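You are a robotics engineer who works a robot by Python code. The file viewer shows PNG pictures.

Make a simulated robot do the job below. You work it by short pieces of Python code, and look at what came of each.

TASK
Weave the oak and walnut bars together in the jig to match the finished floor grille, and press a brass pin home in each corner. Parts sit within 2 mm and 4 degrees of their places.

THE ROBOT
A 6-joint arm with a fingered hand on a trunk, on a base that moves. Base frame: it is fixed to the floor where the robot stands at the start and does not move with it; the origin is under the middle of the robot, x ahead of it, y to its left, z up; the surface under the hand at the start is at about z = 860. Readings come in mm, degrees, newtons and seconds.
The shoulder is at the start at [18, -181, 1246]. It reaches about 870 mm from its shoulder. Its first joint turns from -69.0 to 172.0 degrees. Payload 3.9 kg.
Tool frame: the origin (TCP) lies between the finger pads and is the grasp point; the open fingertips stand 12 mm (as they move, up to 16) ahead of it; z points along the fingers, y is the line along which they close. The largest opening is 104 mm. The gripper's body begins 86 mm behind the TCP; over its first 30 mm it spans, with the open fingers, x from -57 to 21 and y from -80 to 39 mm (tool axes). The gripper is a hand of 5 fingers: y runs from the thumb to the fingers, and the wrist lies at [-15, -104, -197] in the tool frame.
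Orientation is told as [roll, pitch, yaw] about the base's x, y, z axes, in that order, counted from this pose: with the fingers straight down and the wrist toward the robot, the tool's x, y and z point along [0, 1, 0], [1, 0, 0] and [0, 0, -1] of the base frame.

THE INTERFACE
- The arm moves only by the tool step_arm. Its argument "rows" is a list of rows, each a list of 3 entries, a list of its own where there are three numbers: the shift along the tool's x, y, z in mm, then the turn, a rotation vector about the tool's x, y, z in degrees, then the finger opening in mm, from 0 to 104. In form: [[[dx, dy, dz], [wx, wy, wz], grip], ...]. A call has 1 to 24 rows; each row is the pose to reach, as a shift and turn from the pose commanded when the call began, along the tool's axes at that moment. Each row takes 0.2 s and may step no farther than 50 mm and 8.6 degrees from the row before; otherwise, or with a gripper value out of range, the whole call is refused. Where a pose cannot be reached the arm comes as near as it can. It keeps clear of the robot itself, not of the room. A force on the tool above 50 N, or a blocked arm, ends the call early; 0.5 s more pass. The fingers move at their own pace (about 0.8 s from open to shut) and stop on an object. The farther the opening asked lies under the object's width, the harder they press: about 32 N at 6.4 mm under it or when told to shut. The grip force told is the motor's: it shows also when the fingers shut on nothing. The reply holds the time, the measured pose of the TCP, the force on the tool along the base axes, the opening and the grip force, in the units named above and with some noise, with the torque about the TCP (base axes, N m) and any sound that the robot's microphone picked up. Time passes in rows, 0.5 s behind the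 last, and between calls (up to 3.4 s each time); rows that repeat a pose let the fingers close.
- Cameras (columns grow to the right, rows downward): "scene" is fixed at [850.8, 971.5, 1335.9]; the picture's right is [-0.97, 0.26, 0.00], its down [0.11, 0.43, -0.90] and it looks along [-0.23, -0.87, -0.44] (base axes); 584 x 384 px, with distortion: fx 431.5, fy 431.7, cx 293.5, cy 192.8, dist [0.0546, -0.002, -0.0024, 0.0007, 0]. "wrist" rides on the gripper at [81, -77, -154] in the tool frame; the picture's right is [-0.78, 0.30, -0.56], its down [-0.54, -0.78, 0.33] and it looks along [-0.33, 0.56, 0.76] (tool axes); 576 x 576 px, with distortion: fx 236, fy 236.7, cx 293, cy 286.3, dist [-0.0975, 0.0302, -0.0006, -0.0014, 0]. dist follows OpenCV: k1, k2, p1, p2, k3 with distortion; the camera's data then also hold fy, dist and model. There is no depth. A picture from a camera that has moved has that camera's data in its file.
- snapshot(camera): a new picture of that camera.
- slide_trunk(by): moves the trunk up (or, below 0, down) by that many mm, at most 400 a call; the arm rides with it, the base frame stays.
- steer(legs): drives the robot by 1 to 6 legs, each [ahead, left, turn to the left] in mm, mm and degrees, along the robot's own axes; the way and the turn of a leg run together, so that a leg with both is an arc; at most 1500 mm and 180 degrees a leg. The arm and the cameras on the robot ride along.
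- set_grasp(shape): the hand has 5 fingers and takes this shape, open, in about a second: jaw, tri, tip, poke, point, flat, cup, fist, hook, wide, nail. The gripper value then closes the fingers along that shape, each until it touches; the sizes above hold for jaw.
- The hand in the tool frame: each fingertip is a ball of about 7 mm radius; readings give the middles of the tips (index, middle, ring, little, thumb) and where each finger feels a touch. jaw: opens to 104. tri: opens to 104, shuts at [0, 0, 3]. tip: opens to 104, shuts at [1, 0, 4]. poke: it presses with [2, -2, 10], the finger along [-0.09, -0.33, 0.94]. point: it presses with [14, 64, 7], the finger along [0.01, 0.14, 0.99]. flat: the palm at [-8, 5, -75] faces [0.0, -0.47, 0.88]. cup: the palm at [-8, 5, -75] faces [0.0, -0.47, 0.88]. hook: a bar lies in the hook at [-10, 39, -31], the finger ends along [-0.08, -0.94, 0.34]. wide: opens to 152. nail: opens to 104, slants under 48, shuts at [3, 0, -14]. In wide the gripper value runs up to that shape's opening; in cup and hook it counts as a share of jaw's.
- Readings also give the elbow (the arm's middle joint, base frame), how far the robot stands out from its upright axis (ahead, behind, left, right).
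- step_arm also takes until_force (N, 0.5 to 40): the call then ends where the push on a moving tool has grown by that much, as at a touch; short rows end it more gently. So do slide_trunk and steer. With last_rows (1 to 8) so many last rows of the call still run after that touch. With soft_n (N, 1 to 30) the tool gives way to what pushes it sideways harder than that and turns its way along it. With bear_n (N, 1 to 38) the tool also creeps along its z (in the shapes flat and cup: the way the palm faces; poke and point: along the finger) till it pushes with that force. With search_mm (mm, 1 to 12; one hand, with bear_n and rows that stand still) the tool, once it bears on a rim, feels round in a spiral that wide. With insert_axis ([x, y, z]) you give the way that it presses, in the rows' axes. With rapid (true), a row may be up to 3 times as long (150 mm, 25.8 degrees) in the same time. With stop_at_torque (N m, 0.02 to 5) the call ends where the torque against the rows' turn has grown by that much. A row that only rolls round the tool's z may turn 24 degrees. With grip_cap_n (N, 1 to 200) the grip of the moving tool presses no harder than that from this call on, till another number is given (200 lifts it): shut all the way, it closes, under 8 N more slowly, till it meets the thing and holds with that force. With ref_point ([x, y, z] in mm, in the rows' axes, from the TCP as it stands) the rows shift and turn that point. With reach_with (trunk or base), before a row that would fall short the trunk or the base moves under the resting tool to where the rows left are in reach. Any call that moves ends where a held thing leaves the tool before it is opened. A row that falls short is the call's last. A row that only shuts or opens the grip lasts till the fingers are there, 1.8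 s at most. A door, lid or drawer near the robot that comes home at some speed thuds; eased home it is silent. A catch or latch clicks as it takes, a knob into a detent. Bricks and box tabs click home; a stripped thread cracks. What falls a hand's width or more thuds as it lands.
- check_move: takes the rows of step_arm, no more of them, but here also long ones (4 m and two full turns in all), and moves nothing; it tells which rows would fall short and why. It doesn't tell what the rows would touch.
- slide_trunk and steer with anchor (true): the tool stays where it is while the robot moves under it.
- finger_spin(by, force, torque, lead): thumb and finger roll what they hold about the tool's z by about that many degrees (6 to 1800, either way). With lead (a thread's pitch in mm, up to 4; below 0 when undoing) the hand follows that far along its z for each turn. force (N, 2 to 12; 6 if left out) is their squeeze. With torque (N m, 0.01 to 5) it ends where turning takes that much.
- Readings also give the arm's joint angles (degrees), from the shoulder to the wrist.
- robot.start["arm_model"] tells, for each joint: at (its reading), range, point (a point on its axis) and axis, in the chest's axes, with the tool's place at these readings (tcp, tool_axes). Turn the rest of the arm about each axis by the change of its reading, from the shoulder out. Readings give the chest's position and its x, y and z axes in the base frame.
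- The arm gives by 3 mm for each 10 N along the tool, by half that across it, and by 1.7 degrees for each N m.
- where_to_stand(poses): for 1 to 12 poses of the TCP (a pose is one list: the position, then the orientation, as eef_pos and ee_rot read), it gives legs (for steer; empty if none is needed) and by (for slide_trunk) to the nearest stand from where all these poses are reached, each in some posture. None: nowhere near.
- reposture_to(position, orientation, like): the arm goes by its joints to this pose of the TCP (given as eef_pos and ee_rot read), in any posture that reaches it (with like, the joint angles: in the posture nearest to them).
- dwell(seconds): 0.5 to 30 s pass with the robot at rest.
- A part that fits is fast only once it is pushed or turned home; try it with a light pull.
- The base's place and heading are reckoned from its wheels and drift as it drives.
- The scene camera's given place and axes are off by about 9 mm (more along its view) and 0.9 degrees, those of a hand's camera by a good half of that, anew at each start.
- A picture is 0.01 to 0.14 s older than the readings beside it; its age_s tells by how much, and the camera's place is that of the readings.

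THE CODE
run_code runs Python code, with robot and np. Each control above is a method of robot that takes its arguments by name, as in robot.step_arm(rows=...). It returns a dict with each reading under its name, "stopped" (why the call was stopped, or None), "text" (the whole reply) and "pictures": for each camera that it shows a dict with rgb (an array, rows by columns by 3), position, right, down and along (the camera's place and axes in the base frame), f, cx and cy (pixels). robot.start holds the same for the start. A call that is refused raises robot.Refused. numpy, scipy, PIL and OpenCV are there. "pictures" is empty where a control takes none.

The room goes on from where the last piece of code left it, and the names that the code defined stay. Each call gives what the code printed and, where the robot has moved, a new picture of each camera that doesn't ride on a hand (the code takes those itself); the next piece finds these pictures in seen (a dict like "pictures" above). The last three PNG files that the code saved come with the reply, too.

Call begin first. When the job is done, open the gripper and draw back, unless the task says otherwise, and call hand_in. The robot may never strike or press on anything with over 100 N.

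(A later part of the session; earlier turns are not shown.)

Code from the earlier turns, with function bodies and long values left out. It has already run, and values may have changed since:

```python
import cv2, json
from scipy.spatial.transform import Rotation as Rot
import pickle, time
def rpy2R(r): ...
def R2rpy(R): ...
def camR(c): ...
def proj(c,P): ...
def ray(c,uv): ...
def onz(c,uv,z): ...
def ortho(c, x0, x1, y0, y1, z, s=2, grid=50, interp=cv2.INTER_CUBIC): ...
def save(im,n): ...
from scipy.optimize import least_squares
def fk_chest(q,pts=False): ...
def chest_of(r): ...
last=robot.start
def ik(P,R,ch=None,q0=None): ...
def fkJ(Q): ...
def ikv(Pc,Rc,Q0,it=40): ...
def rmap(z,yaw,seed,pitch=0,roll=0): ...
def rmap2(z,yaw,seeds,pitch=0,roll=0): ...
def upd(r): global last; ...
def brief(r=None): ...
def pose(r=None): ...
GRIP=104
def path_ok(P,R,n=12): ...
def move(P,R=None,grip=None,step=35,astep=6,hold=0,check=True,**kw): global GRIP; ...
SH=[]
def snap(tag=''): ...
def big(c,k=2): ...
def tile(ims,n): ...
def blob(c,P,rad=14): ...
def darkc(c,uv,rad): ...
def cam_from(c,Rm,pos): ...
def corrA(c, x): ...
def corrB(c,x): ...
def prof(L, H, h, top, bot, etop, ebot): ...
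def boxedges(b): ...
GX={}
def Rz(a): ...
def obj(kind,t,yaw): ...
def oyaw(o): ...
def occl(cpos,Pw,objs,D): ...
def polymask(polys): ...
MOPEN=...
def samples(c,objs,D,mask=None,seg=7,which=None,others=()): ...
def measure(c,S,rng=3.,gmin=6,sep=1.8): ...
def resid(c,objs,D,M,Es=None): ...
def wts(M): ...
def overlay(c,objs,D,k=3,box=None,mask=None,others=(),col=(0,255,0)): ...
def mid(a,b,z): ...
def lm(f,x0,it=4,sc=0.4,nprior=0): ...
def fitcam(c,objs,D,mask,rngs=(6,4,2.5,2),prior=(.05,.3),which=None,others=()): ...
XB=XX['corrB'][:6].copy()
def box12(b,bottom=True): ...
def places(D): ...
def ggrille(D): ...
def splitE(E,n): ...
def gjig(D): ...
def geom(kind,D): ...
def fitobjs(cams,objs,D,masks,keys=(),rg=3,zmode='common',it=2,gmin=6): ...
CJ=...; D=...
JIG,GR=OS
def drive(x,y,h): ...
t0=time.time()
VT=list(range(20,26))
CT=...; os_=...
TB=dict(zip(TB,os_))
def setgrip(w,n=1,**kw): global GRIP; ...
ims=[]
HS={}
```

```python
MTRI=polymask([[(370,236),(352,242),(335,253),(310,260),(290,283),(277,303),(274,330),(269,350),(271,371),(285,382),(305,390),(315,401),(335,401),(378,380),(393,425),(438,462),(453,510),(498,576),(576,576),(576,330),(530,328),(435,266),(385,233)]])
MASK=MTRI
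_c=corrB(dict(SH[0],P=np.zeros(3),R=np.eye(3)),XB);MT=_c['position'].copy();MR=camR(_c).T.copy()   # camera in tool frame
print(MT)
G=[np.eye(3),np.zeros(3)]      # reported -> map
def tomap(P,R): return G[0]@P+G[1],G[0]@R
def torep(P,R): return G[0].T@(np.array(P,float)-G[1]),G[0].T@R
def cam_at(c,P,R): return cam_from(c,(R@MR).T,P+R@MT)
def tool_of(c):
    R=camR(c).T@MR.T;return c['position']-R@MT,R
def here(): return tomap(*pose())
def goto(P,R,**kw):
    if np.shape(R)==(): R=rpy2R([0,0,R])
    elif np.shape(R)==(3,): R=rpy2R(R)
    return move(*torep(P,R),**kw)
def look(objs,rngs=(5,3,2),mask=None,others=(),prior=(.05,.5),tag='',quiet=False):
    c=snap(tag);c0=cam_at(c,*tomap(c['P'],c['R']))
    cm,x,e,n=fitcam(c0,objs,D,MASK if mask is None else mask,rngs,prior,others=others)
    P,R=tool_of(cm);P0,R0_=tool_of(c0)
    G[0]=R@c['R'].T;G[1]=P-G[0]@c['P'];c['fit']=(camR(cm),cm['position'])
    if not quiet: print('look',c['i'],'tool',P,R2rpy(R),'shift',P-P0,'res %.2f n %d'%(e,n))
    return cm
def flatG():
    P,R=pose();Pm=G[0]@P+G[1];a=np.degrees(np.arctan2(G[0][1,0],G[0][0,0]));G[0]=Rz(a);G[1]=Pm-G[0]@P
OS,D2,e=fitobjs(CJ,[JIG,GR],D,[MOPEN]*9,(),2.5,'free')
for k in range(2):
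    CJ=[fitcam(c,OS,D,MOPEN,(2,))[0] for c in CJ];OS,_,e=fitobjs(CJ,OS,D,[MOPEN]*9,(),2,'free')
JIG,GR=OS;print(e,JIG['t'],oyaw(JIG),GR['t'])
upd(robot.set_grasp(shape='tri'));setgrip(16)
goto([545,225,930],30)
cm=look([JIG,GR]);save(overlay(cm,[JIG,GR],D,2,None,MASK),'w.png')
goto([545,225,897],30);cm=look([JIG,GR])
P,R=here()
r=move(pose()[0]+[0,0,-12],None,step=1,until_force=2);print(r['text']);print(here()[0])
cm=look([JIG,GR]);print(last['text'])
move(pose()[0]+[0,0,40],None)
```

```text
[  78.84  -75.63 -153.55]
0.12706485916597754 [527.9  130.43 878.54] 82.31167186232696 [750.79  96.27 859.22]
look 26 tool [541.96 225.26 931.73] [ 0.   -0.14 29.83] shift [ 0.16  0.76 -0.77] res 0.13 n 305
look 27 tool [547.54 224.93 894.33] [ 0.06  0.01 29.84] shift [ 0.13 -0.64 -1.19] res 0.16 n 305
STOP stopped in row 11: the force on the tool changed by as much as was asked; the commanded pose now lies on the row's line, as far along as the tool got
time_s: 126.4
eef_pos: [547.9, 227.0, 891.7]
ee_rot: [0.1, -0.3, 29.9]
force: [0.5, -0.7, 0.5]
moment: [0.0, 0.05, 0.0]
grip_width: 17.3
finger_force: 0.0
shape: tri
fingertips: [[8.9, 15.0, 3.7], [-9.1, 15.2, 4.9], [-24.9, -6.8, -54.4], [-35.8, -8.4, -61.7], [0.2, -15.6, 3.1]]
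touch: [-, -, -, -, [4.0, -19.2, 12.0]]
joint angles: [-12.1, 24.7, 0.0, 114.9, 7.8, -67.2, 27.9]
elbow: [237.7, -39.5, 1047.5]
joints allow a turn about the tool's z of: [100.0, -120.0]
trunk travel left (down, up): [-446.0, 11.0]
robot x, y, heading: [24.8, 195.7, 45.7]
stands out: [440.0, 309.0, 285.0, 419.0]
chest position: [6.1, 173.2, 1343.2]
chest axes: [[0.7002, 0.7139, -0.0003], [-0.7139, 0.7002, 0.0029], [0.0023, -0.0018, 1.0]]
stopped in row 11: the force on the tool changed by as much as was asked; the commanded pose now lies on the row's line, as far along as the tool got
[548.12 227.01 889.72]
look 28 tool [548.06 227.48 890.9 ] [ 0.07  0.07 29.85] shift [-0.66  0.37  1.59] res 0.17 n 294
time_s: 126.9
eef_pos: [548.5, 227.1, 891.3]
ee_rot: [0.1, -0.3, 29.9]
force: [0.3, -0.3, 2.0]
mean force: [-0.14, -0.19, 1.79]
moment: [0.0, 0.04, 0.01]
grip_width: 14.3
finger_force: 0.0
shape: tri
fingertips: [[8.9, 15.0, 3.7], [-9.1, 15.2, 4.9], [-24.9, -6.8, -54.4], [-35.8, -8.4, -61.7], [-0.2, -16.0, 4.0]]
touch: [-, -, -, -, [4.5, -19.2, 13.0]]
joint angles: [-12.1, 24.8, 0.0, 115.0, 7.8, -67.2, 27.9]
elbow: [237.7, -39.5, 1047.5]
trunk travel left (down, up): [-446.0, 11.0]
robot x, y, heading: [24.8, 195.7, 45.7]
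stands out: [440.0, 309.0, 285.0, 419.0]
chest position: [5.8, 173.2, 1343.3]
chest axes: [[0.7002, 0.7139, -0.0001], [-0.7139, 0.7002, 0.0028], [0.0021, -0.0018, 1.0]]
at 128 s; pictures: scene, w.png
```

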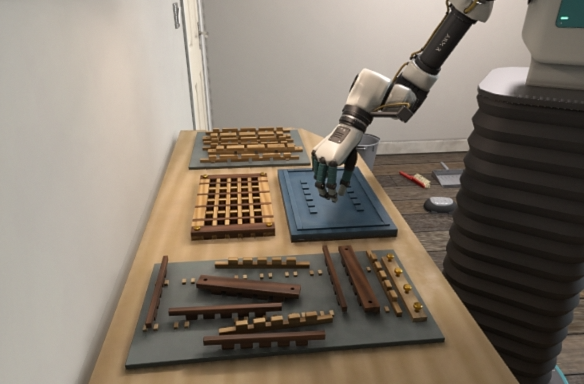

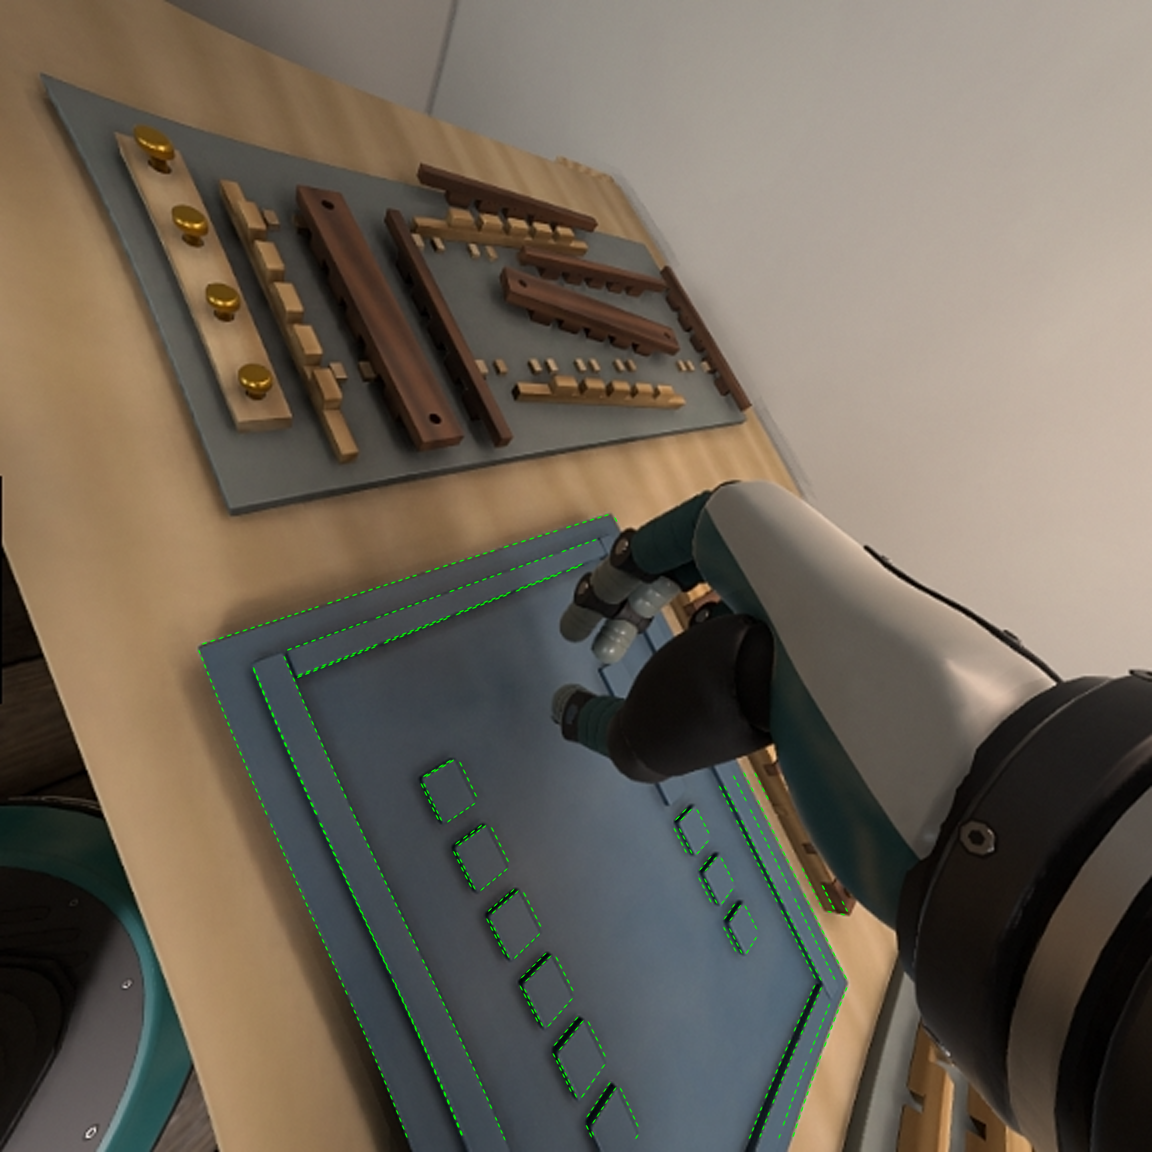

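```python
def rel(d,w=(0,0,0),n=1,hold=1,**kw):
    # d, w in the map's axes (mm, deg), from the commanded pose
    R=here()[1];dt=R.T@np.array(d,float);wt=R.T@np.array(w,float)
    rows=[[list(dt*k/n),list(wt*k/n),GRIP] for k in range(1,n+1)];rows+=[rows[-1]]*hold
    r=upd(robot.step_arm(rows=rows,**kw))
    if r['stopped']: print('STOP',r['stopped'][:90])
    return r
upd(robot.dwell(seconds=1));p0=pose()[0];cum=np.zeros(3)
for d in [(1,0,0)]*3+[(-1,0,0)]*4+[(0,1,0)]*3+[(0,-1,0)]*4+[(0,0,1)]*3+[(0,0,-1)]*5+[(0,0,0)]*2:
    rel(d);cum+=d;print(cum,pose()[0]-p0,last['ee_rot'],last['chest position'])
```

```text
[1. 0. 0.] [-1.1 -0.2 -0.7] [0.1, -0.3, 29.8] [6.3, 173.2, 1343.2]
[2. 0. 0.] [ 0.4 -0.4 -1.1] [0.1, -0.3, 29.8] [6.3, 173.2, 1343.2]
[3. 0. 0.] [ 2.1  0.1 -1.6] [0.1, -0.3, 29.9] [6.3, 173.2, 1343.2]
[2. 0. 0.] [-0.3 -1.2  0. ] [0.1, -0.3, 29.8] [6.2, 173.2, 1343.2]
[1. 0. 0.] [-0.5 -1.1 -0.2] [0.1, -0.3, 29.9] [6.2, 173.2, 1343.2]
[0. 0. 0.] [-1.3  0.9 -0.4] [0.1, -0.3, 29.8] [6.3, 173.2, 1343.2]
[-1.  0.  0.] [-1.7  1.1 -0.7] [0.1, -0.3, 29.8] [6.2, 173.2, 1343.2]
[-1.  1.  0.] [-1.   1.2 -0.7] [0.1, -0.3, 29.8] [6.2, 173.2, 1343.2]
[-1.  2.  0.] [-1.   1.1 -1.4] [0.1, -0.3, 29.9] [6.2, 173.2, 1343.2]
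[-1.  3.  0.] [-2.4  1.8 -1.2] [0.1, -0.3, 29.8] [6.2, 173.2, 1343.2]
[-1.  2.  0.] [-2.5  2.  -1.3] [0.1, -0.3, 29.9] [6.2, 173.2, 1343.2]
[-1.  1.  0.] [-2.3  1.2 -0.7] [0.1, -0.3, 29.8] [6.2, 173.2, 1343.2]
[-1.  0.  0.] [-1.5  0.3 -1.4] [0.1, -0.3, 29.8] [6.2, 173.3, 1343.2]
[-1. -1.  0.] [-2.1 -0.4 -2.4] [0.1, -0.3, 29.8] [6.2, 173.2, 1343.2]
[-1. -1.  1.] [-2.1 -2.  -1.9] [0.1, -0.3, 29.9] [6.2, 173.1, 1343.2]
[-1. -1.  2.] [-0.7 -1.3  1.5] [0.1, -0.3, 29.9] [6.3, 173.1, 1343.2]
[-1. -1.  3.] [-1.7 -2.3  0.5] [0.1, -0.3, 29.9] [6.2, 173.2, 1343.2]
[-1. -1.  2.] [-2.2 -2.   0.7] [0.1, -0.3, 29.9] [6.2, 173.2, 1343.2]
[-1. -1.  1.] [-0.5 -1.8 -0.7] [0.1, -0.3, 29.8] [6.2, 173.2, 1343.2]
[-1. -1.  0.] [-1.6 -1.3 -1.4] [0.1, -0.3, 29.8] [6.2, 173.3, 1343.2]
[-1. -1. -1.] [-3.1 -2.3 -1.2] [0.1, -0.3, 29.8] [6.3, 173.1, 1343.2]
[-1. -1. -2.] [-1.8 -1.3 -3.5] [0.1, -0.3, 29.8] [6.2, 173.1, 1343.2]
[-1. -1. -2.] [-1.8 -1.3 -3.5] [0.1, -0.3, 29.8] [6.2, 173.2, 1343.2]
[-1. -1. -2.] [-1.8 -1.2 -3.4] [0.1, -0.3, 29.8] [6.2, 173.2, 1343.2]
at 143 s; pictures: scene
```

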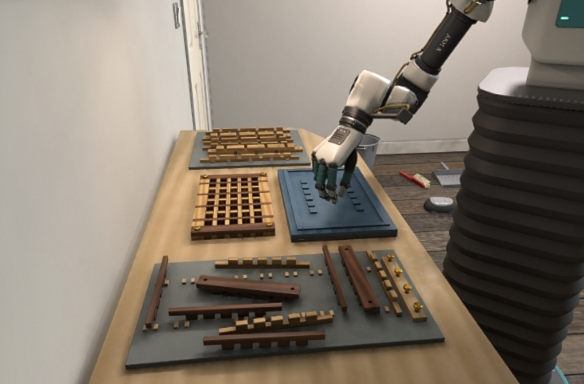

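```python
flatG()
goto([560,300,960],30);goto([660,400,935],30)
for o in TB.values(): o['t'][2]=866.3
# refit tray bars at the true tray height
for k in range(3):
    CT=[fitcam(c,list(TB.values()),D,MOPEN,(3,2))[0] for c in CT];os_,_,e=fitobjs(CT,list(TB.values()),D,[MOPEN]*6,(),2.,'fixed');TB=dict(zip(TB,os_))
print(e)
cm=look(list(TB.values()),rngs=(6,4,3,2));v0=here()[0];p0=pose()[0];cum=np.zeros(3);c0=SH[-1]['position']
for d in [(1,0,0)]*2+[(-1,0,0)]*2+[(0,1,0)]*2+[(0,-1,0)]*2+[(0,0,-1)]*3+[(0,0,0)]+[(0.05,0,0)]*3:
    rel(d);cum+=d;cm=look(list(TB.values()),rngs=(3,2),quiet=True)
    print(cum,'read',pose()[0]-p0,'cam',SH[-1]['position']-c0,'vis',here()[0]-v0,R2rpy(here()[1]))
```

```text
0.1132738741830172
look 29 tool [660.35 402.18 934.07] [ 0.12  0.26 29.74] shift [ 0.43  0.27 -2.14] res 0.11 n 438
[1. 0. 0.] read [ 1.1  0.2 -1.3] cam [ 1.1 -0.4 -1. ] vis [ 1.49 -0.06 -0.77] [ 0.13  0.26 29.73]
[2. 0. 0.] read [ 1.3  0.  -1. ] cam [2.2 0.9 0.3] vis [ 2.34  0.46 -0.67] [ 0.14  0.24 29.73]
[1. 0. 0.] read [ 1.4  0.8 -2.9] cam [ 2.7  0.1 -3.6] vis [ 1.55 -0.06 -2.73] [ 0.16  0.29 29.73]
[0. 0. 0.] read [ 1.4  0.9 -2.8] cam [ 2.7  0.2 -3.5] vis [ 1.57  0.   -2.63] [ 0.16  0.28 29.74]
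[0. 1. 0.] read [ 0.7  1.5 -3.8] cam [ 0.1  1.3 -2.4] vis [ 0.58  0.97 -3.47] [ 0.14  0.26 29.74]
[0. 2. 0.] read [-0.5  2.  -3.2] cam [ 0.2  2.4 -2.4] vis [ 0.06  1.48 -2.35] [ 0.13  0.25 29.73]
[0. 1. 0.] read [-0.5  2.  -3.2] cam [ 0.2  2.4 -2.5] vis [ 0.03  1.46 -2.43] [ 0.14  0.27 29.73]
[0. 0. 0.] read [ 0.7  1.  -3. ] cam [ 1.   0.4 -1.9] vis [ 0.23  0.71 -2.37] [ 0.1   0.27 29.73]
[ 0.  0. -1.] read [ 0.9  0.7 -2.5] cam [ 1.1 -0.3 -3.4] vis [ 0.42 -0.04 -3.36] [ 0.1   0.27 29.74]
[ 0.  0. -2.] read [ 2.   0.2 -4.3] cam [ 1.8  0.1 -3.8] vis [ 0.92  0.16 -4.2 ] [ 0.15  0.26 29.74]
[ 0.  0. -3.] read [-0.4  1.7 -4.6] cam [ 0.8  0.8 -4.6] vis [ 0.76  0.93 -5.27] [ 0.13  0.27 29.74]
[ 0.  0. -3.] read [-0.3  1.7 -4.5] cam [ 0.8  0.8 -4.6] vis [ 0.8   0.87 -5.2 ] [ 0.15  0.26 29.74]
[ 0.05  0.   -3.  ] read [-0.3  1.7 -4.5] cam [ 0.9  0.8 -4.6] vis [ 0.81  0.85 -5.21] [ 0.16  0.26 29.74]
[ 0.1  0.  -3. ] read [-0.3  1.7 -4.5] cam [ 0.8  0.8 -4.6] vis [ 0.8   0.86 -5.2 ] [ 0.16  0.26 29.74]
[ 0.15  0.   -3.  ] read [-0.3  1.7 -4.5] cam [ 0.8  0.8 -4.6] vis [ 0.81  0.85 -5.21] [ 0.16  0.27 29.74]
at 162 s; pictures: scene
```

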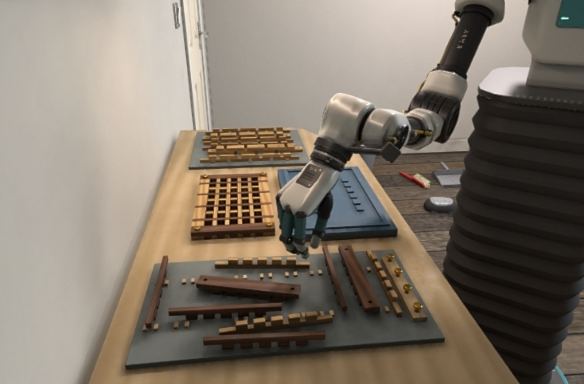

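```python
v0=here()[0];p0=pose()[0];cum=np.zeros(3)
for d,n in [((0,0,8),1),((0,0,-3),3),((0,0,-3),3),((0,0,-2),4),((0,0,8),1),((0,0,-8),8),((0,0,8),1),((0,0,-8),8),((0.4,0,0),1),((0.4,0,0),1),((0.4,0,0),1),((0.4,0,0),1),((0.4,0,0),1),((0,0.4,0),1),((0,0.4,0),1),((0,0.4,0),1),((0,0.4,0),1),((3,0,0),1),((-3,0,0),1),((0,3,0),1),((0,-3,0),1)]:
    rel(d,n=n);cum+=d;cm=look(list(TB.values()),rngs=(3,2),quiet=True)
    print(cum,'read err',pose()[0]-p0-cum,'vis err',here()[0]-v0-cum,R2rpy(here()[1]),last['chest position'][2])
```

```text
[0. 0. 8.] read err [2.1 0.3 0.4] vis err [1.38 0.03 0.63] [ 0.13  0.25 29.73] 1342.9
[0. 0. 5.] read err [ 2.8 -1.4 -0.3] vis err [ 1.2  -0.39  0.09] [ 0.14  0.26 29.74] 1342.9
[0. 0. 2.] read err [ 1.8 -1.1 -1.5] vis err [ 0.24 -0.14 -0.07] [ 0.17  0.25 29.74] 1342.9
[0. 0. 0.] read err [ 0.9 -0.1 -2.3] vis err [-0.51 -0.08 -1.02] [ 0.17  0.27 29.74] 1342.9
[0. 0. 8.] read err [ 0.9 -1.7 -1.8] vis err [ 0.11 -0.63 -1.12] [ 0.15  0.25 29.73] 1342.9
[0. 0. 0.] read err [ 1.5 -1.3 -1.4] vis err [ 0.25  0.4  -0.99] [ 0.16  0.28 29.74] 1342.9
[0. 0. 8.] read err [ 0.7 -0.3 -1.2] vis err [-0.03  0.13 -0.47] [ 0.17  0.22 29.74] 1342.9
[0. 0. 0.] read err [ 1.4 -0.8 -1.3] vis err [-0.55 -0.47 -0.18] [ 0.16  0.27 29.73] 1342.9
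[0.4 0.  0. ] read err [ 1.  -0.8 -1.4] vis err [-0.98 -0.51 -0.28] [ 0.16  0.27 29.74] 1342.9
[0.8 0.  0. ] read err [ 1.1 -0.9 -0.4] vis err [ 0.08 -0.52 -0.1 ] [ 0.16  0.27 29.74] 1342.9
[1.2 0.  0. ] read err [ 0.7 -0.9 -0.5] vis err [-0.36 -0.53 -0.22] [ 0.17  0.28 29.74] 1342.9
[1.6 0.  0. ] read err [ 0.8 -0.6 -0.4] vis err [-0.29 -0.23 -0.05] [ 0.17  0.26 29.75] 1342.9
[2. 0. 0.] read err [ 1.1 -1.8 -0.6] vis err [ 0.54 -1.22  0.08] [ 0.17  0.27 29.73] 1342.9
[2.  0.4 0. ] read err [ 1.2 -1.4 -0.9] vis err [-0.02 -1.12  0.1 ] [ 0.16  0.26 29.74] 1342.9
[2.  0.8 0. ] read err [ 1.3 -1.8 -0.9] vis err [-0.02 -1.5   0.13] [ 0.14  0.26 29.74] 1342.9
[2.  1.2 0. ] read err [ 1.1 -2.1 -1.7] vis err [-0.54 -1.44 -0.85] [ 0.18  0.27 29.74] 1342.9
[2.  1.6 0. ] read err [ 1.6 -2.2 -1.5] vis err [-0.11 -1.53 -0.73] [ 0.16  0.25 29.74] 1342.9
[5.  1.6 0. ] read err [ 1.1 -1.7 -1.2] vis err [-1.19 -1.39  0.44] [ 0.18  0.26 29.74] 1342.9
[2.  1.6 0. ] read err [-0.4 -2.  -0.8] vis err [-0.95 -1.24  0.47] [ 0.17  0.29 29.74] 1342.9
[2.  4.6 0. ] read err [-1.  -0.5  0.1] vis err [-1.72 -0.58  0.69] [ 0.18  0.22 29.74] 1342.9
[2.  1.6 0. ] read err [-0.7 -0.8 -1.2] vis err [-1.43 -0.27 -0.45] [ 0.18  0.27 29.74] 1342.9
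at 190 s; pictures: scene
```

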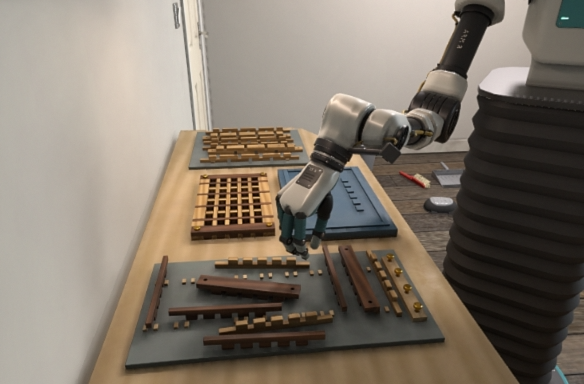

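```python
flatG()
cs=[]
for P,y in [([610,440,925],-8),([620,480,925],30),([560,440,930],70)]:
    goto(P,y);cs.append(look(list(TB.values())))
def crop(c,P,r=60,k=6):
    u,v=np.round(proj(c,P)).astype(int);u=np.clip(u,r,c['rgb'].shape[1]-r);v=np.clip(v,r,c['rgb'].shape[0]-r)
    return cv2.resize(c['rgb'][v-r:v+r,u-r:u+r],None,fx=k,fy=k,interpolation=cv2.INTER_CUBIC)
save(tile([crop(c,[530,470,880],90,3) for c in cs]+[crop(c,[530,420,880],90,3) for c in cs],3),'w.png')
save(crop(cs[2],[530,450,880],80,8),'o1.png')
```

```text
look 66 tool [610.6  439.33 924.72] [ 0.27 -0.27 -7.86] shift [-1.64  0.04 -0.29] res 0.10 n 385
look 67 tool [620.18 480.01 925.54] [-0.03  0.2  29.86] shift [ 0.54 -0.21  0.58] res 0.08 n 297
look 68 tool [559.09 438.96 929.54] [-0.3   0.28 69.86] shift [ 0.3  -0.8  -0.12] res 0.11 n 164
at 197 s; pictures: scene, w.png, o1.png
```

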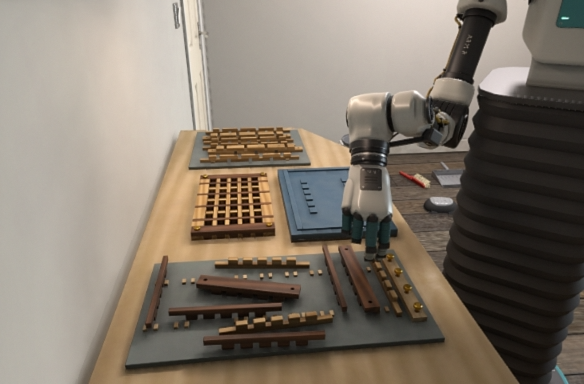

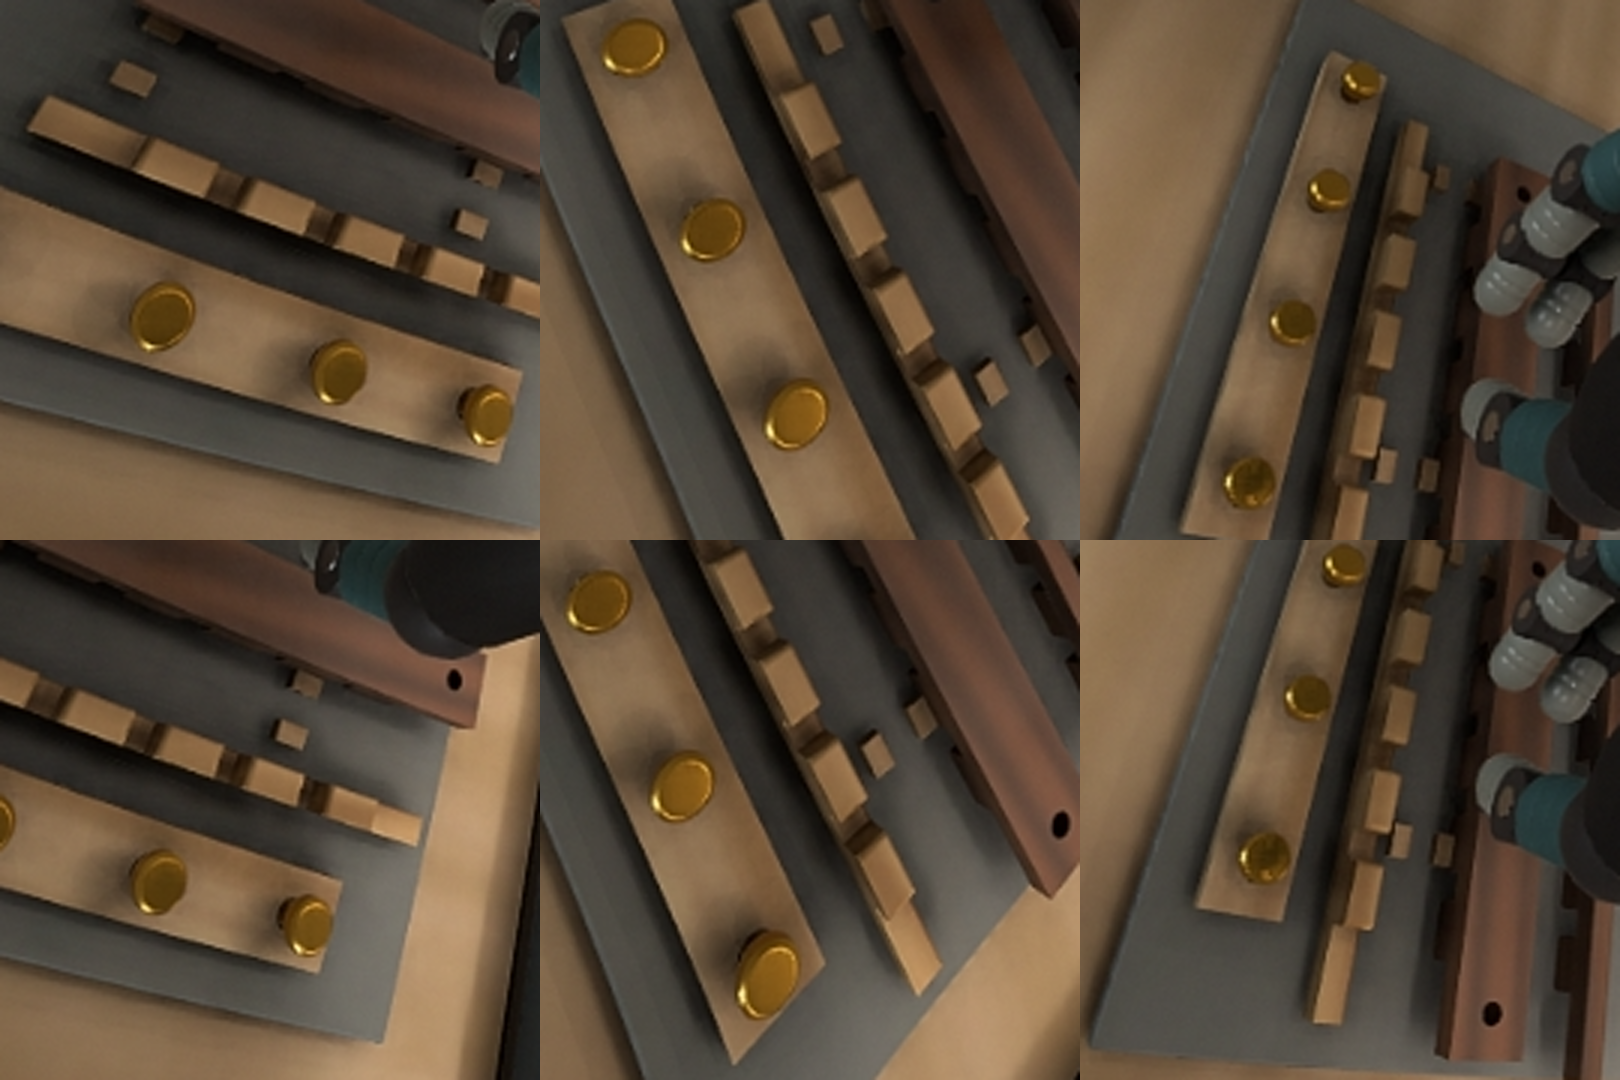

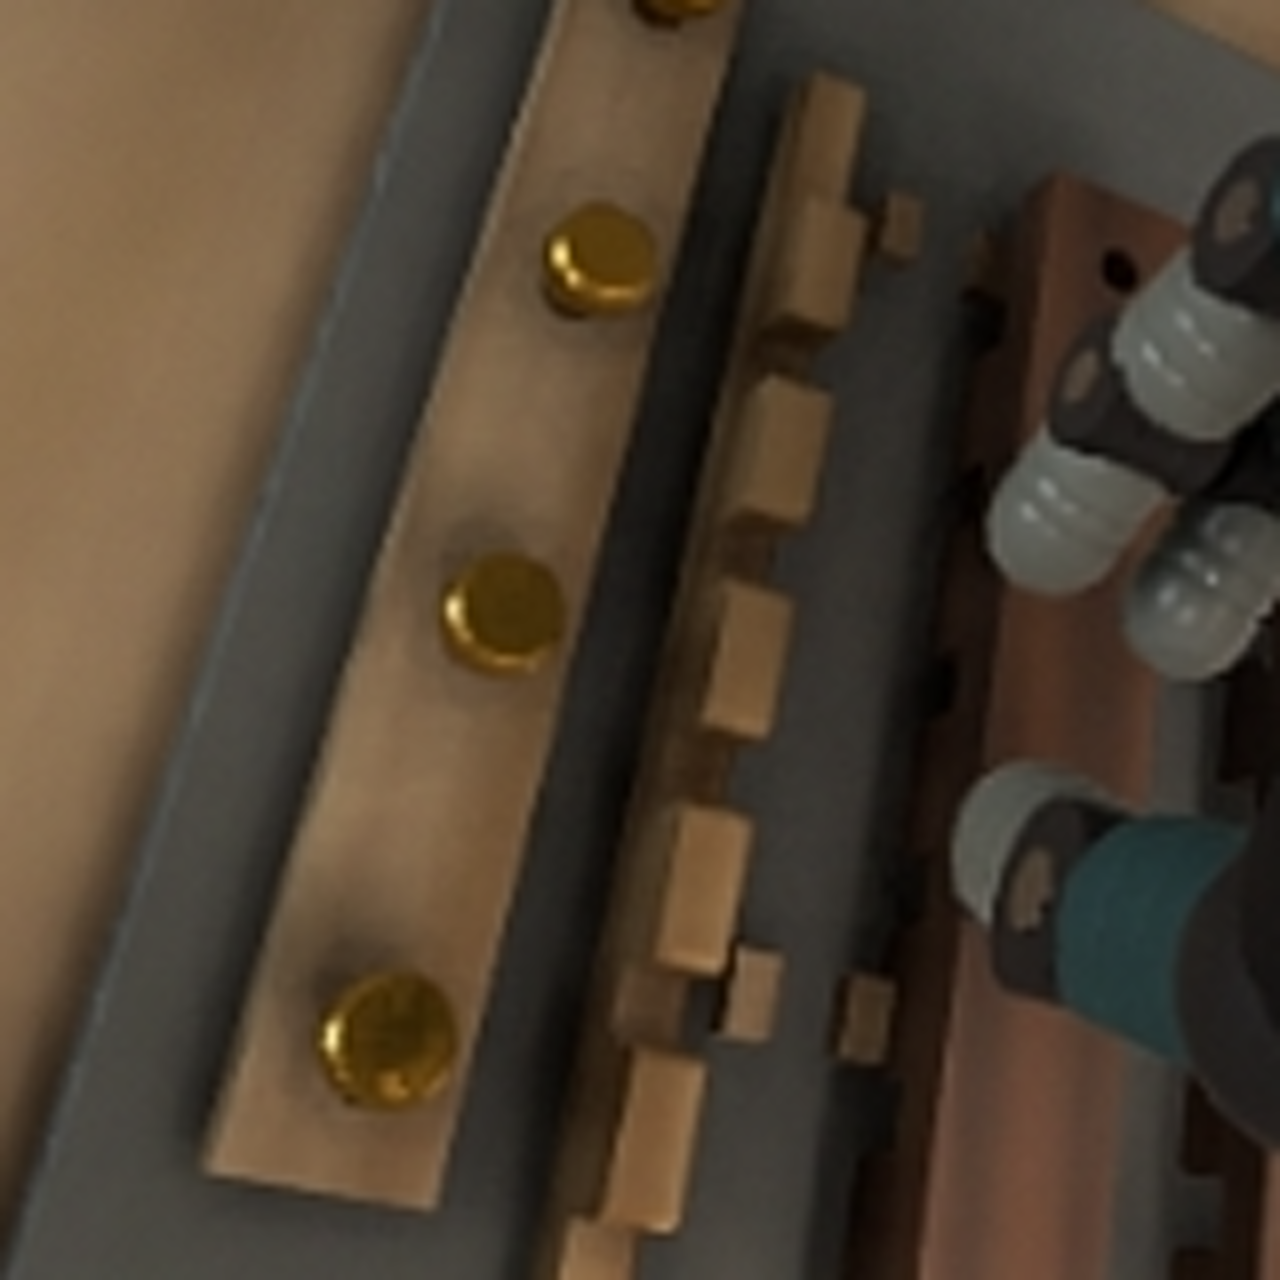

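```python
D.update(BL=158.,BW=21.,Bh=8.)
GX['block']=lambda D:(splitE(np.array(box12((-D['BL']/2,D['BL']/2,-D['BW']/2,D['BW']/2,0,D['Bh']),False)),3),np.array([(-D['BL']/2,D['BL']/2,-D['BW']/2,D['BW']/2,0,D['Bh'])]))
def brass(c,P,r=22):
    u,v=np.round(proj(c,P)).astype(int);w=c['rgb'][max(v-r,0):v+r,max(u-r,0):u+r].astype(float)
    m=((w[...,2]/(w[...,0]+1)<.33)&(w[...,0]>45)&(w[...,1]/(w[...,0]+1)>.55)).astype(np.uint8)
    m=cv2.morphologyEx(m,cv2.MORPH_CLOSE,np.ones((3,3)))
    n,l,st,ce=cv2.connectedComponentsWithStats(m)
    j=1+st[1:,4].argmax();pts=cv2.convexHull(np.argwhere(l==j)[:,::-1].astype(np.float32));mm=cv2.moments(pts)
    return np.array([mm['m10']/mm['m00']+max(u-r,0),mm['m01']/mm['m00']+max(v-r,0)]),mm['m00']
def tri(cams,uvs):
    A=np.zeros((3,3));b=np.zeros(3)
    for c,uv in zip(cams,uvs):
        d=ray(c,uv)[0];M_=np.eye(3)-np.outer(d,d);A+=M_;b+=M_@c['position']
    P=np.linalg.solve(A,b);return P,[float(np.linalg.norm(proj(c,P)-uv).round(2)) for c,uv in zip(cams,uvs)]
cams=cs+[CT[0],CT[1],CT[3]]
PINS=[]
for P in [(524,537,886),(518,493,886),(512,449,886),(506,405,886)]:
    ok=[c for c in cams if (proj(c,P)>15).all() and (proj(c,P)<560).all()]
    res=[brass(c,P) for c in ok];Q,e=tri(ok,[r[0] for r in res]);PINS.append(Q);print(Q,e)
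BLK=obj('block',(*np.mean(PINS,0)[:2],866.3),82.3)
for rg in (6,4,2.5):
    (BLK,),D,e=fitobjs(cams,[BLK],D,[MOPEN]*6,('BL','BW','Bh'),rg,'fixed');print(e,BLK['t'],oyaw(BLK),D['BL'],D['BW'],D['Bh'])
save(overlay(cs[2],[BLK,TB['Oa']],D,5,'auto',MASK),'w.png')
```

```text
[523.94 536.24 883.75] [1.02, 0.34, 0.48, 0.44, 0.97, 0.37]
[517.98 492.29 885.21] [0.32, 0.21, 0.24, 0.07, 0.33, 0.25]
[512.07 448.81 885.76] [0.55, 0.45, 0.24, 0.11, 0.09, 0.69]
[506.18 405.37 885.37] [0.89, 1.03, 0.24, 0.46, 0.31, 2.21]
0.12686194315174357 [515.15 470.65 866.3 ] 82.268721241349 160.450028391678 22.23644388047881 8.82741461439447
0.10605662688243023 [515.19 470.68 866.3 ] 82.26274902064068 160.33379337364784 22.169891731542847 9.269611404168913
0.10825093777418857 [515.21 470.69 866.3 ] 82.25829682601291 160.26697011833392 22.14281100830565 9.441772280100384
at 197 s; pictures: w.png
```

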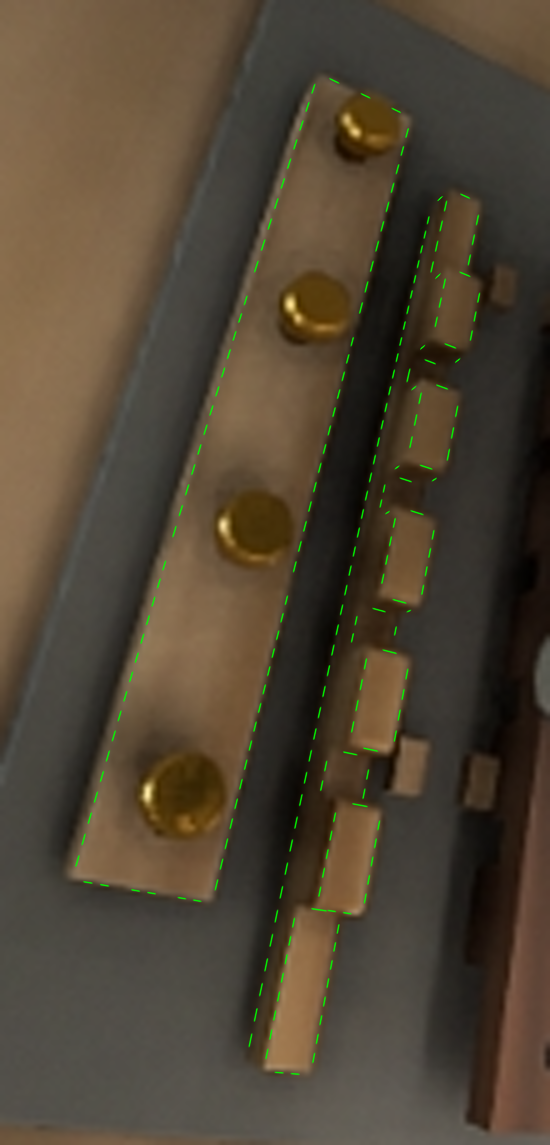

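```python
def scene_avg(n=1):
    ims=[robot.snapshot(camera='scene')['pictures']['scene'] for _ in range(n)]
    c=dict(ims[0]);c['rgb']=np.mean([i['rgb'] for i in ims],0).round().astype(np.uint8);return c
sc0=dict(robot.start['pictures']['scene']);sc0.pop('flt',None)
allo=[JIG,GR,BLK]+list(TB.values())
uvp=np.array([(389.5,274.5)]);
print([proj(sc0,P) for P in PINS])
# seed from the four pin heads and the grille's corner pins
gp=[GR['t']+GR['R']@np.array([a*128.2,b*73,21]) for a in(1,-1) for b in(1,-1)]
print([proj(sc0,P) for P in gp])
P3=np.array(PINS+gp);U=np.array([(1271/4+100,823/4+100),(1229/4+100,748/4+100),(1192/4+100,683/4+100),(1160/4+100,624/4+100),(678/4+100,497/4+100),(388/4+100,512/4+100),(651/4+100,295/4+100),(420/4+100,303/4+100)])-.5
s=least_squares(lambda x:np.r_[(proj(corrA(sc0,x),P3)-U).ravel(),x[:3]*.03,x[3:]*.3],np.zeros(6));print(s.x,s.fun)
SC,x,e,n=fitcam(corrA(sc0,s.x),allo,D,None,(2.5,2,1.5,1.5),prior=(.02,.1));print(x,e,n,SC['position'])
save(overlay(SC,allo,D,4,(120,160,460,375)),'w.png')
```

```text
[array([429.39, 313.44]), array([418.03, 293.4 ]), array([407.99, 276.18]), array([398.95, 261.2 ])]
[array([273.78, 229.19]), array([200.63, 234.01]), array([265.25, 177.6 ]), array([207.27, 180.54])]
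[ 12.05   4.78 -18.1    0.32   0.07   0.59] [-0.28  0.42  0.07 -0.01  0.31 -0.31  0.17  0.   -0.4  -0.29  0.34 -0.13 -0.45  0.01  0.17  0.29  0.36  0.14 -0.54  0.1   0.02  0.18]
[-1.73  4.45  1.2  -0.37 -0.09  0.27] 0.1498079489825838 575 [ 845.75  992.81 1335.12]
at 197 s; pictures: w.png
```

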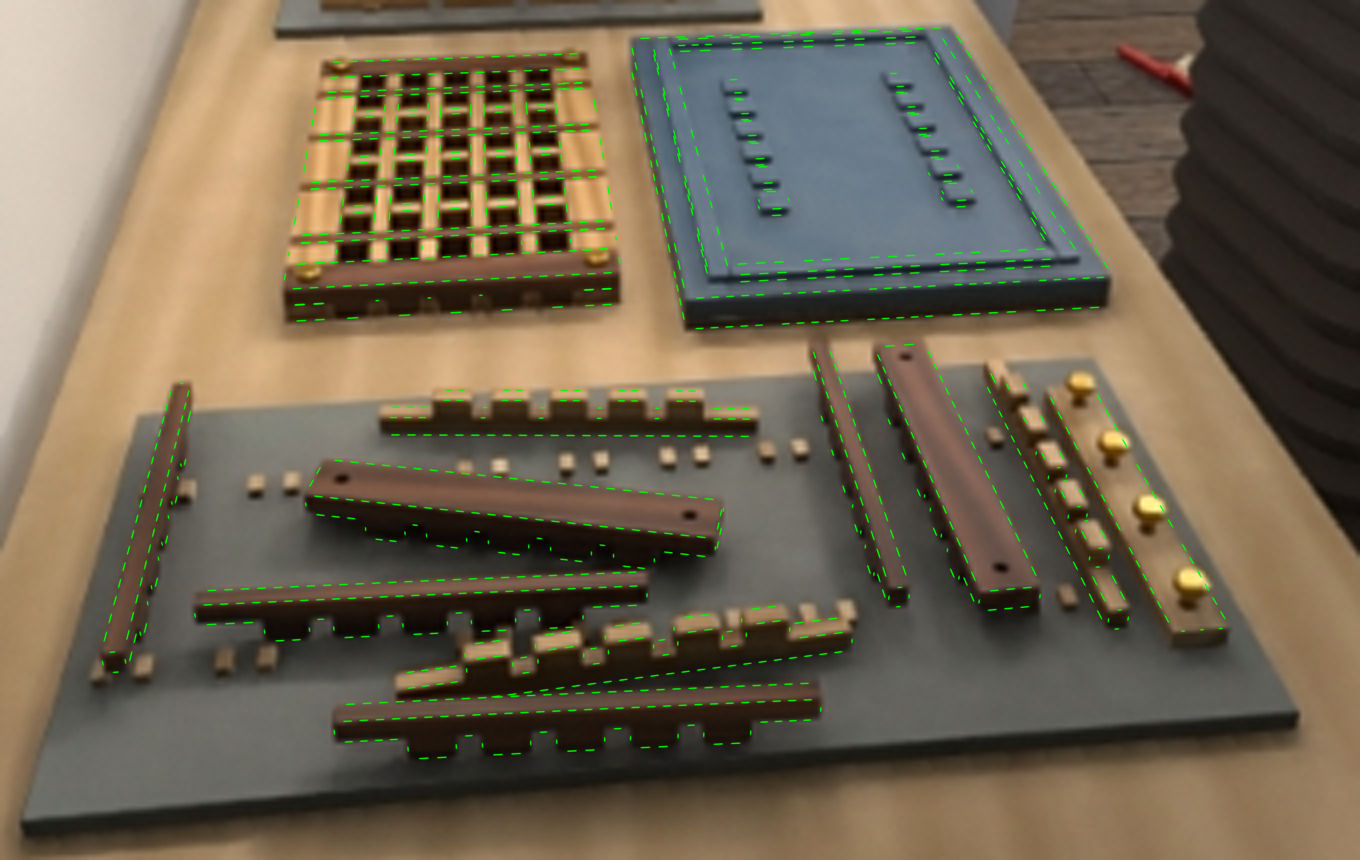

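```python
WORLD=dict(TB);WORLD.update(JIG=JIG,GR=GR,BLK=BLK)
def wobjs(ex=(),near=None):
    P=here()[0]
    return [o for n,o in WORLD.items() if n not in ex and np.linalg.norm((o['t']-P)[:2])<(near or 420)]
def wrap(a): return (a+180)%360-180
def grasp_pose(o,u0,w,yawpref):
    y=oyaw(o)+90
    if abs(wrap(y-yawpref))>90: y+=180
    return o['t']+o['R']@np.array([u0,0,w+3.6]),rpy2R([0,0,wrap(y)])
def rotv(Ra,Rb): return np.degrees(Rot.from_matrix(Rb@Ra.T).as_rotvec())
def servo(P,R,objs,tol=.5,ztol=.8,n=4,**kw):
    for k in range(n+1):
        cm=look(objs,quiet=True,**kw);p_,R_=here();d=P-p_;w=rotv(R_,R)
        ok=np.hypot(*d[:2])<tol and abs(d[2])<ztol and np.abs(w).max()<.25
        if ok or k==n: break
        rel(d,w,n=max(1,int(np.ceil(np.linalg.norm(d)/6)),int(np.ceil(np.linalg.norm(w)/4))))
    print('servo',k,'left',d,w);return cm
flatG()
name='Oc';P,R=grasp_pose(WORLD[name],0,12,80);print(P,R2rpy(R),path_ok(*torep(P,R)))
goto(P+[0,0,50],R,grip=22)
cm=servo(P+[0,0,30],R,wobjs(),rngs=(5,3,2))
save(overlay(cm,wobjs(),D,3,(80,150,420,500),MASK),'w.png')
```

```text
[733.05 357.79 881.9 ] [ 0.    0.   76.05] (np.float64(0.09277502068610133), np.float64(17.920032995267437), np.float64(1053.9023284717719), array([ 56.9 ,  21.89,  19.92,  45.6 , -58.75, -64.39]))
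servo 4 left [-0.1  -0.08 -0.11] [ 0.02 -0.03 -0.05]
at 204 s; pictures: scene, w.png
```

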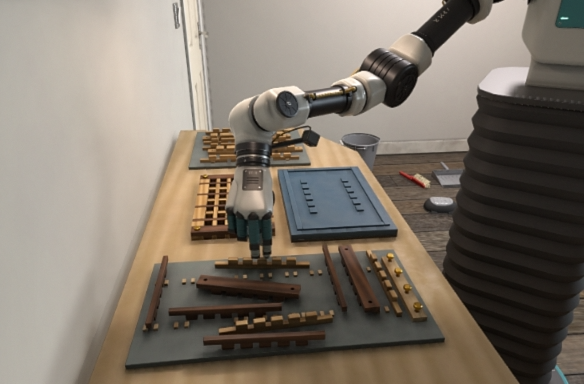

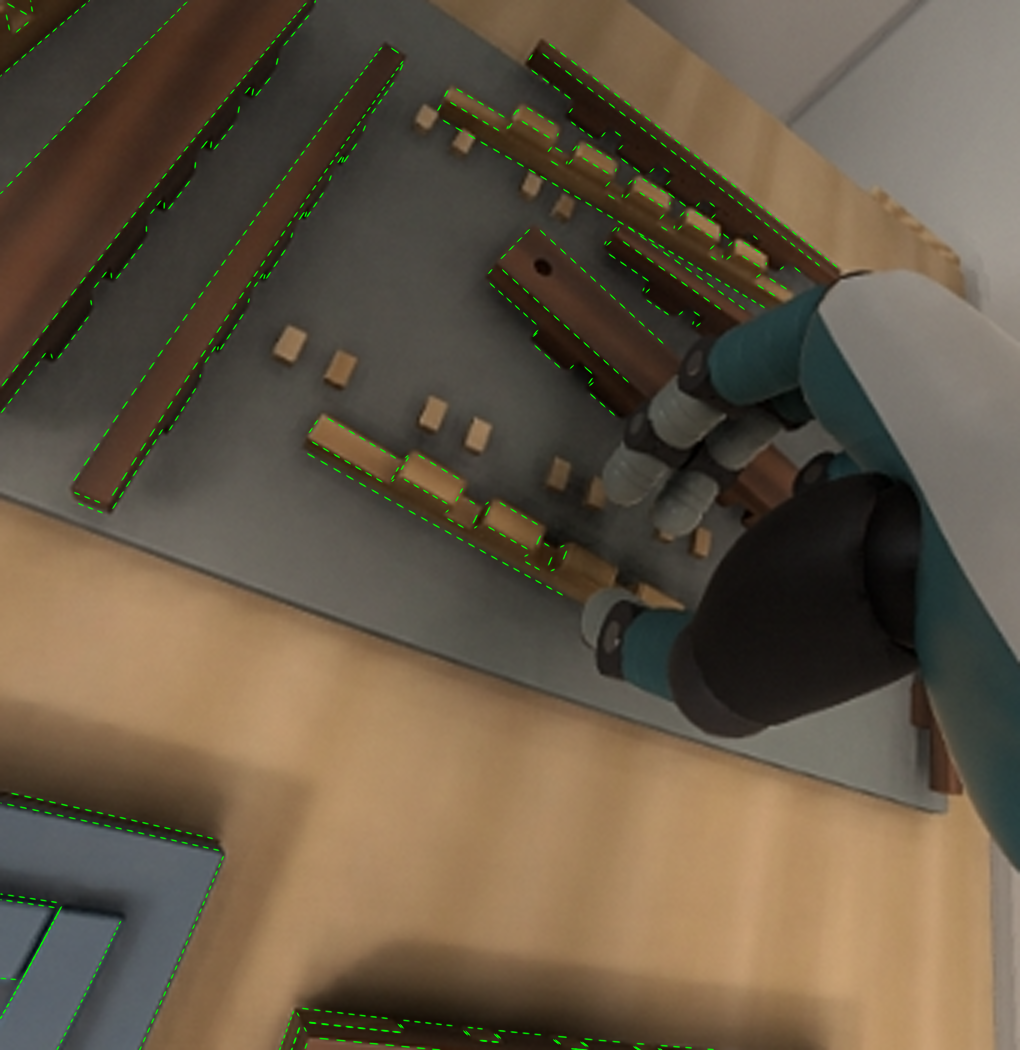

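```python
def tipsim(cm,box=(240,280,340,380),k=10,objs=()):
    im=overlay(cm,list(objs),D,k,box) if objs else cv2.resize(cm['rgb'][box[1]:box[3],box[0]:box[2]],None,fx=k,fy=k,interpolation=cv2.INTER_CUBIC)
    P,R=tool_of(cm)
    for i in (0,1,4):
        Q=P+R@np.array(cm['read']['fingertips'][i]);uv=(proj(cm,Q)-box[:2]+.5)*k;dep=(Q-cm['position'])@cm['along']
        cv2.circle(im,tuple(uv.round().astype(int).tolist()),int(7*236/dep*k),(255,0,0),1,cv2.LINE_AA)
    return im
r=rel([0,0,-30],n=6,until_force=4);brief()
cm=servo(P,R,wobjs(),n=3)
print(last['fingertips'],last.get('touch'))
save(tipsim(cm,objs=[WORLD[name]]),'w.png')
```

```text
t 205.7 pos [732.4, 359.4, 884.5] rot [0.1, -0.2, 76.1] F [0.5, -0.2, -0.6] M [-0.01, 0.0, 0.01] w 22.5 ff 0.2 stop None
servo 3 left [-0.47 -0.39  0.13] [-0.03 -0.05 -0.06]
[[8.7, 18.6, 4.3], [-10.0, 18.7, 3.5], [-24.9, -6.8, -54.4], [-35.8, -8.4, -61.7], [0.5, -18.9, 2.6]] None
at 210 s; pictures: scene, w.png
```

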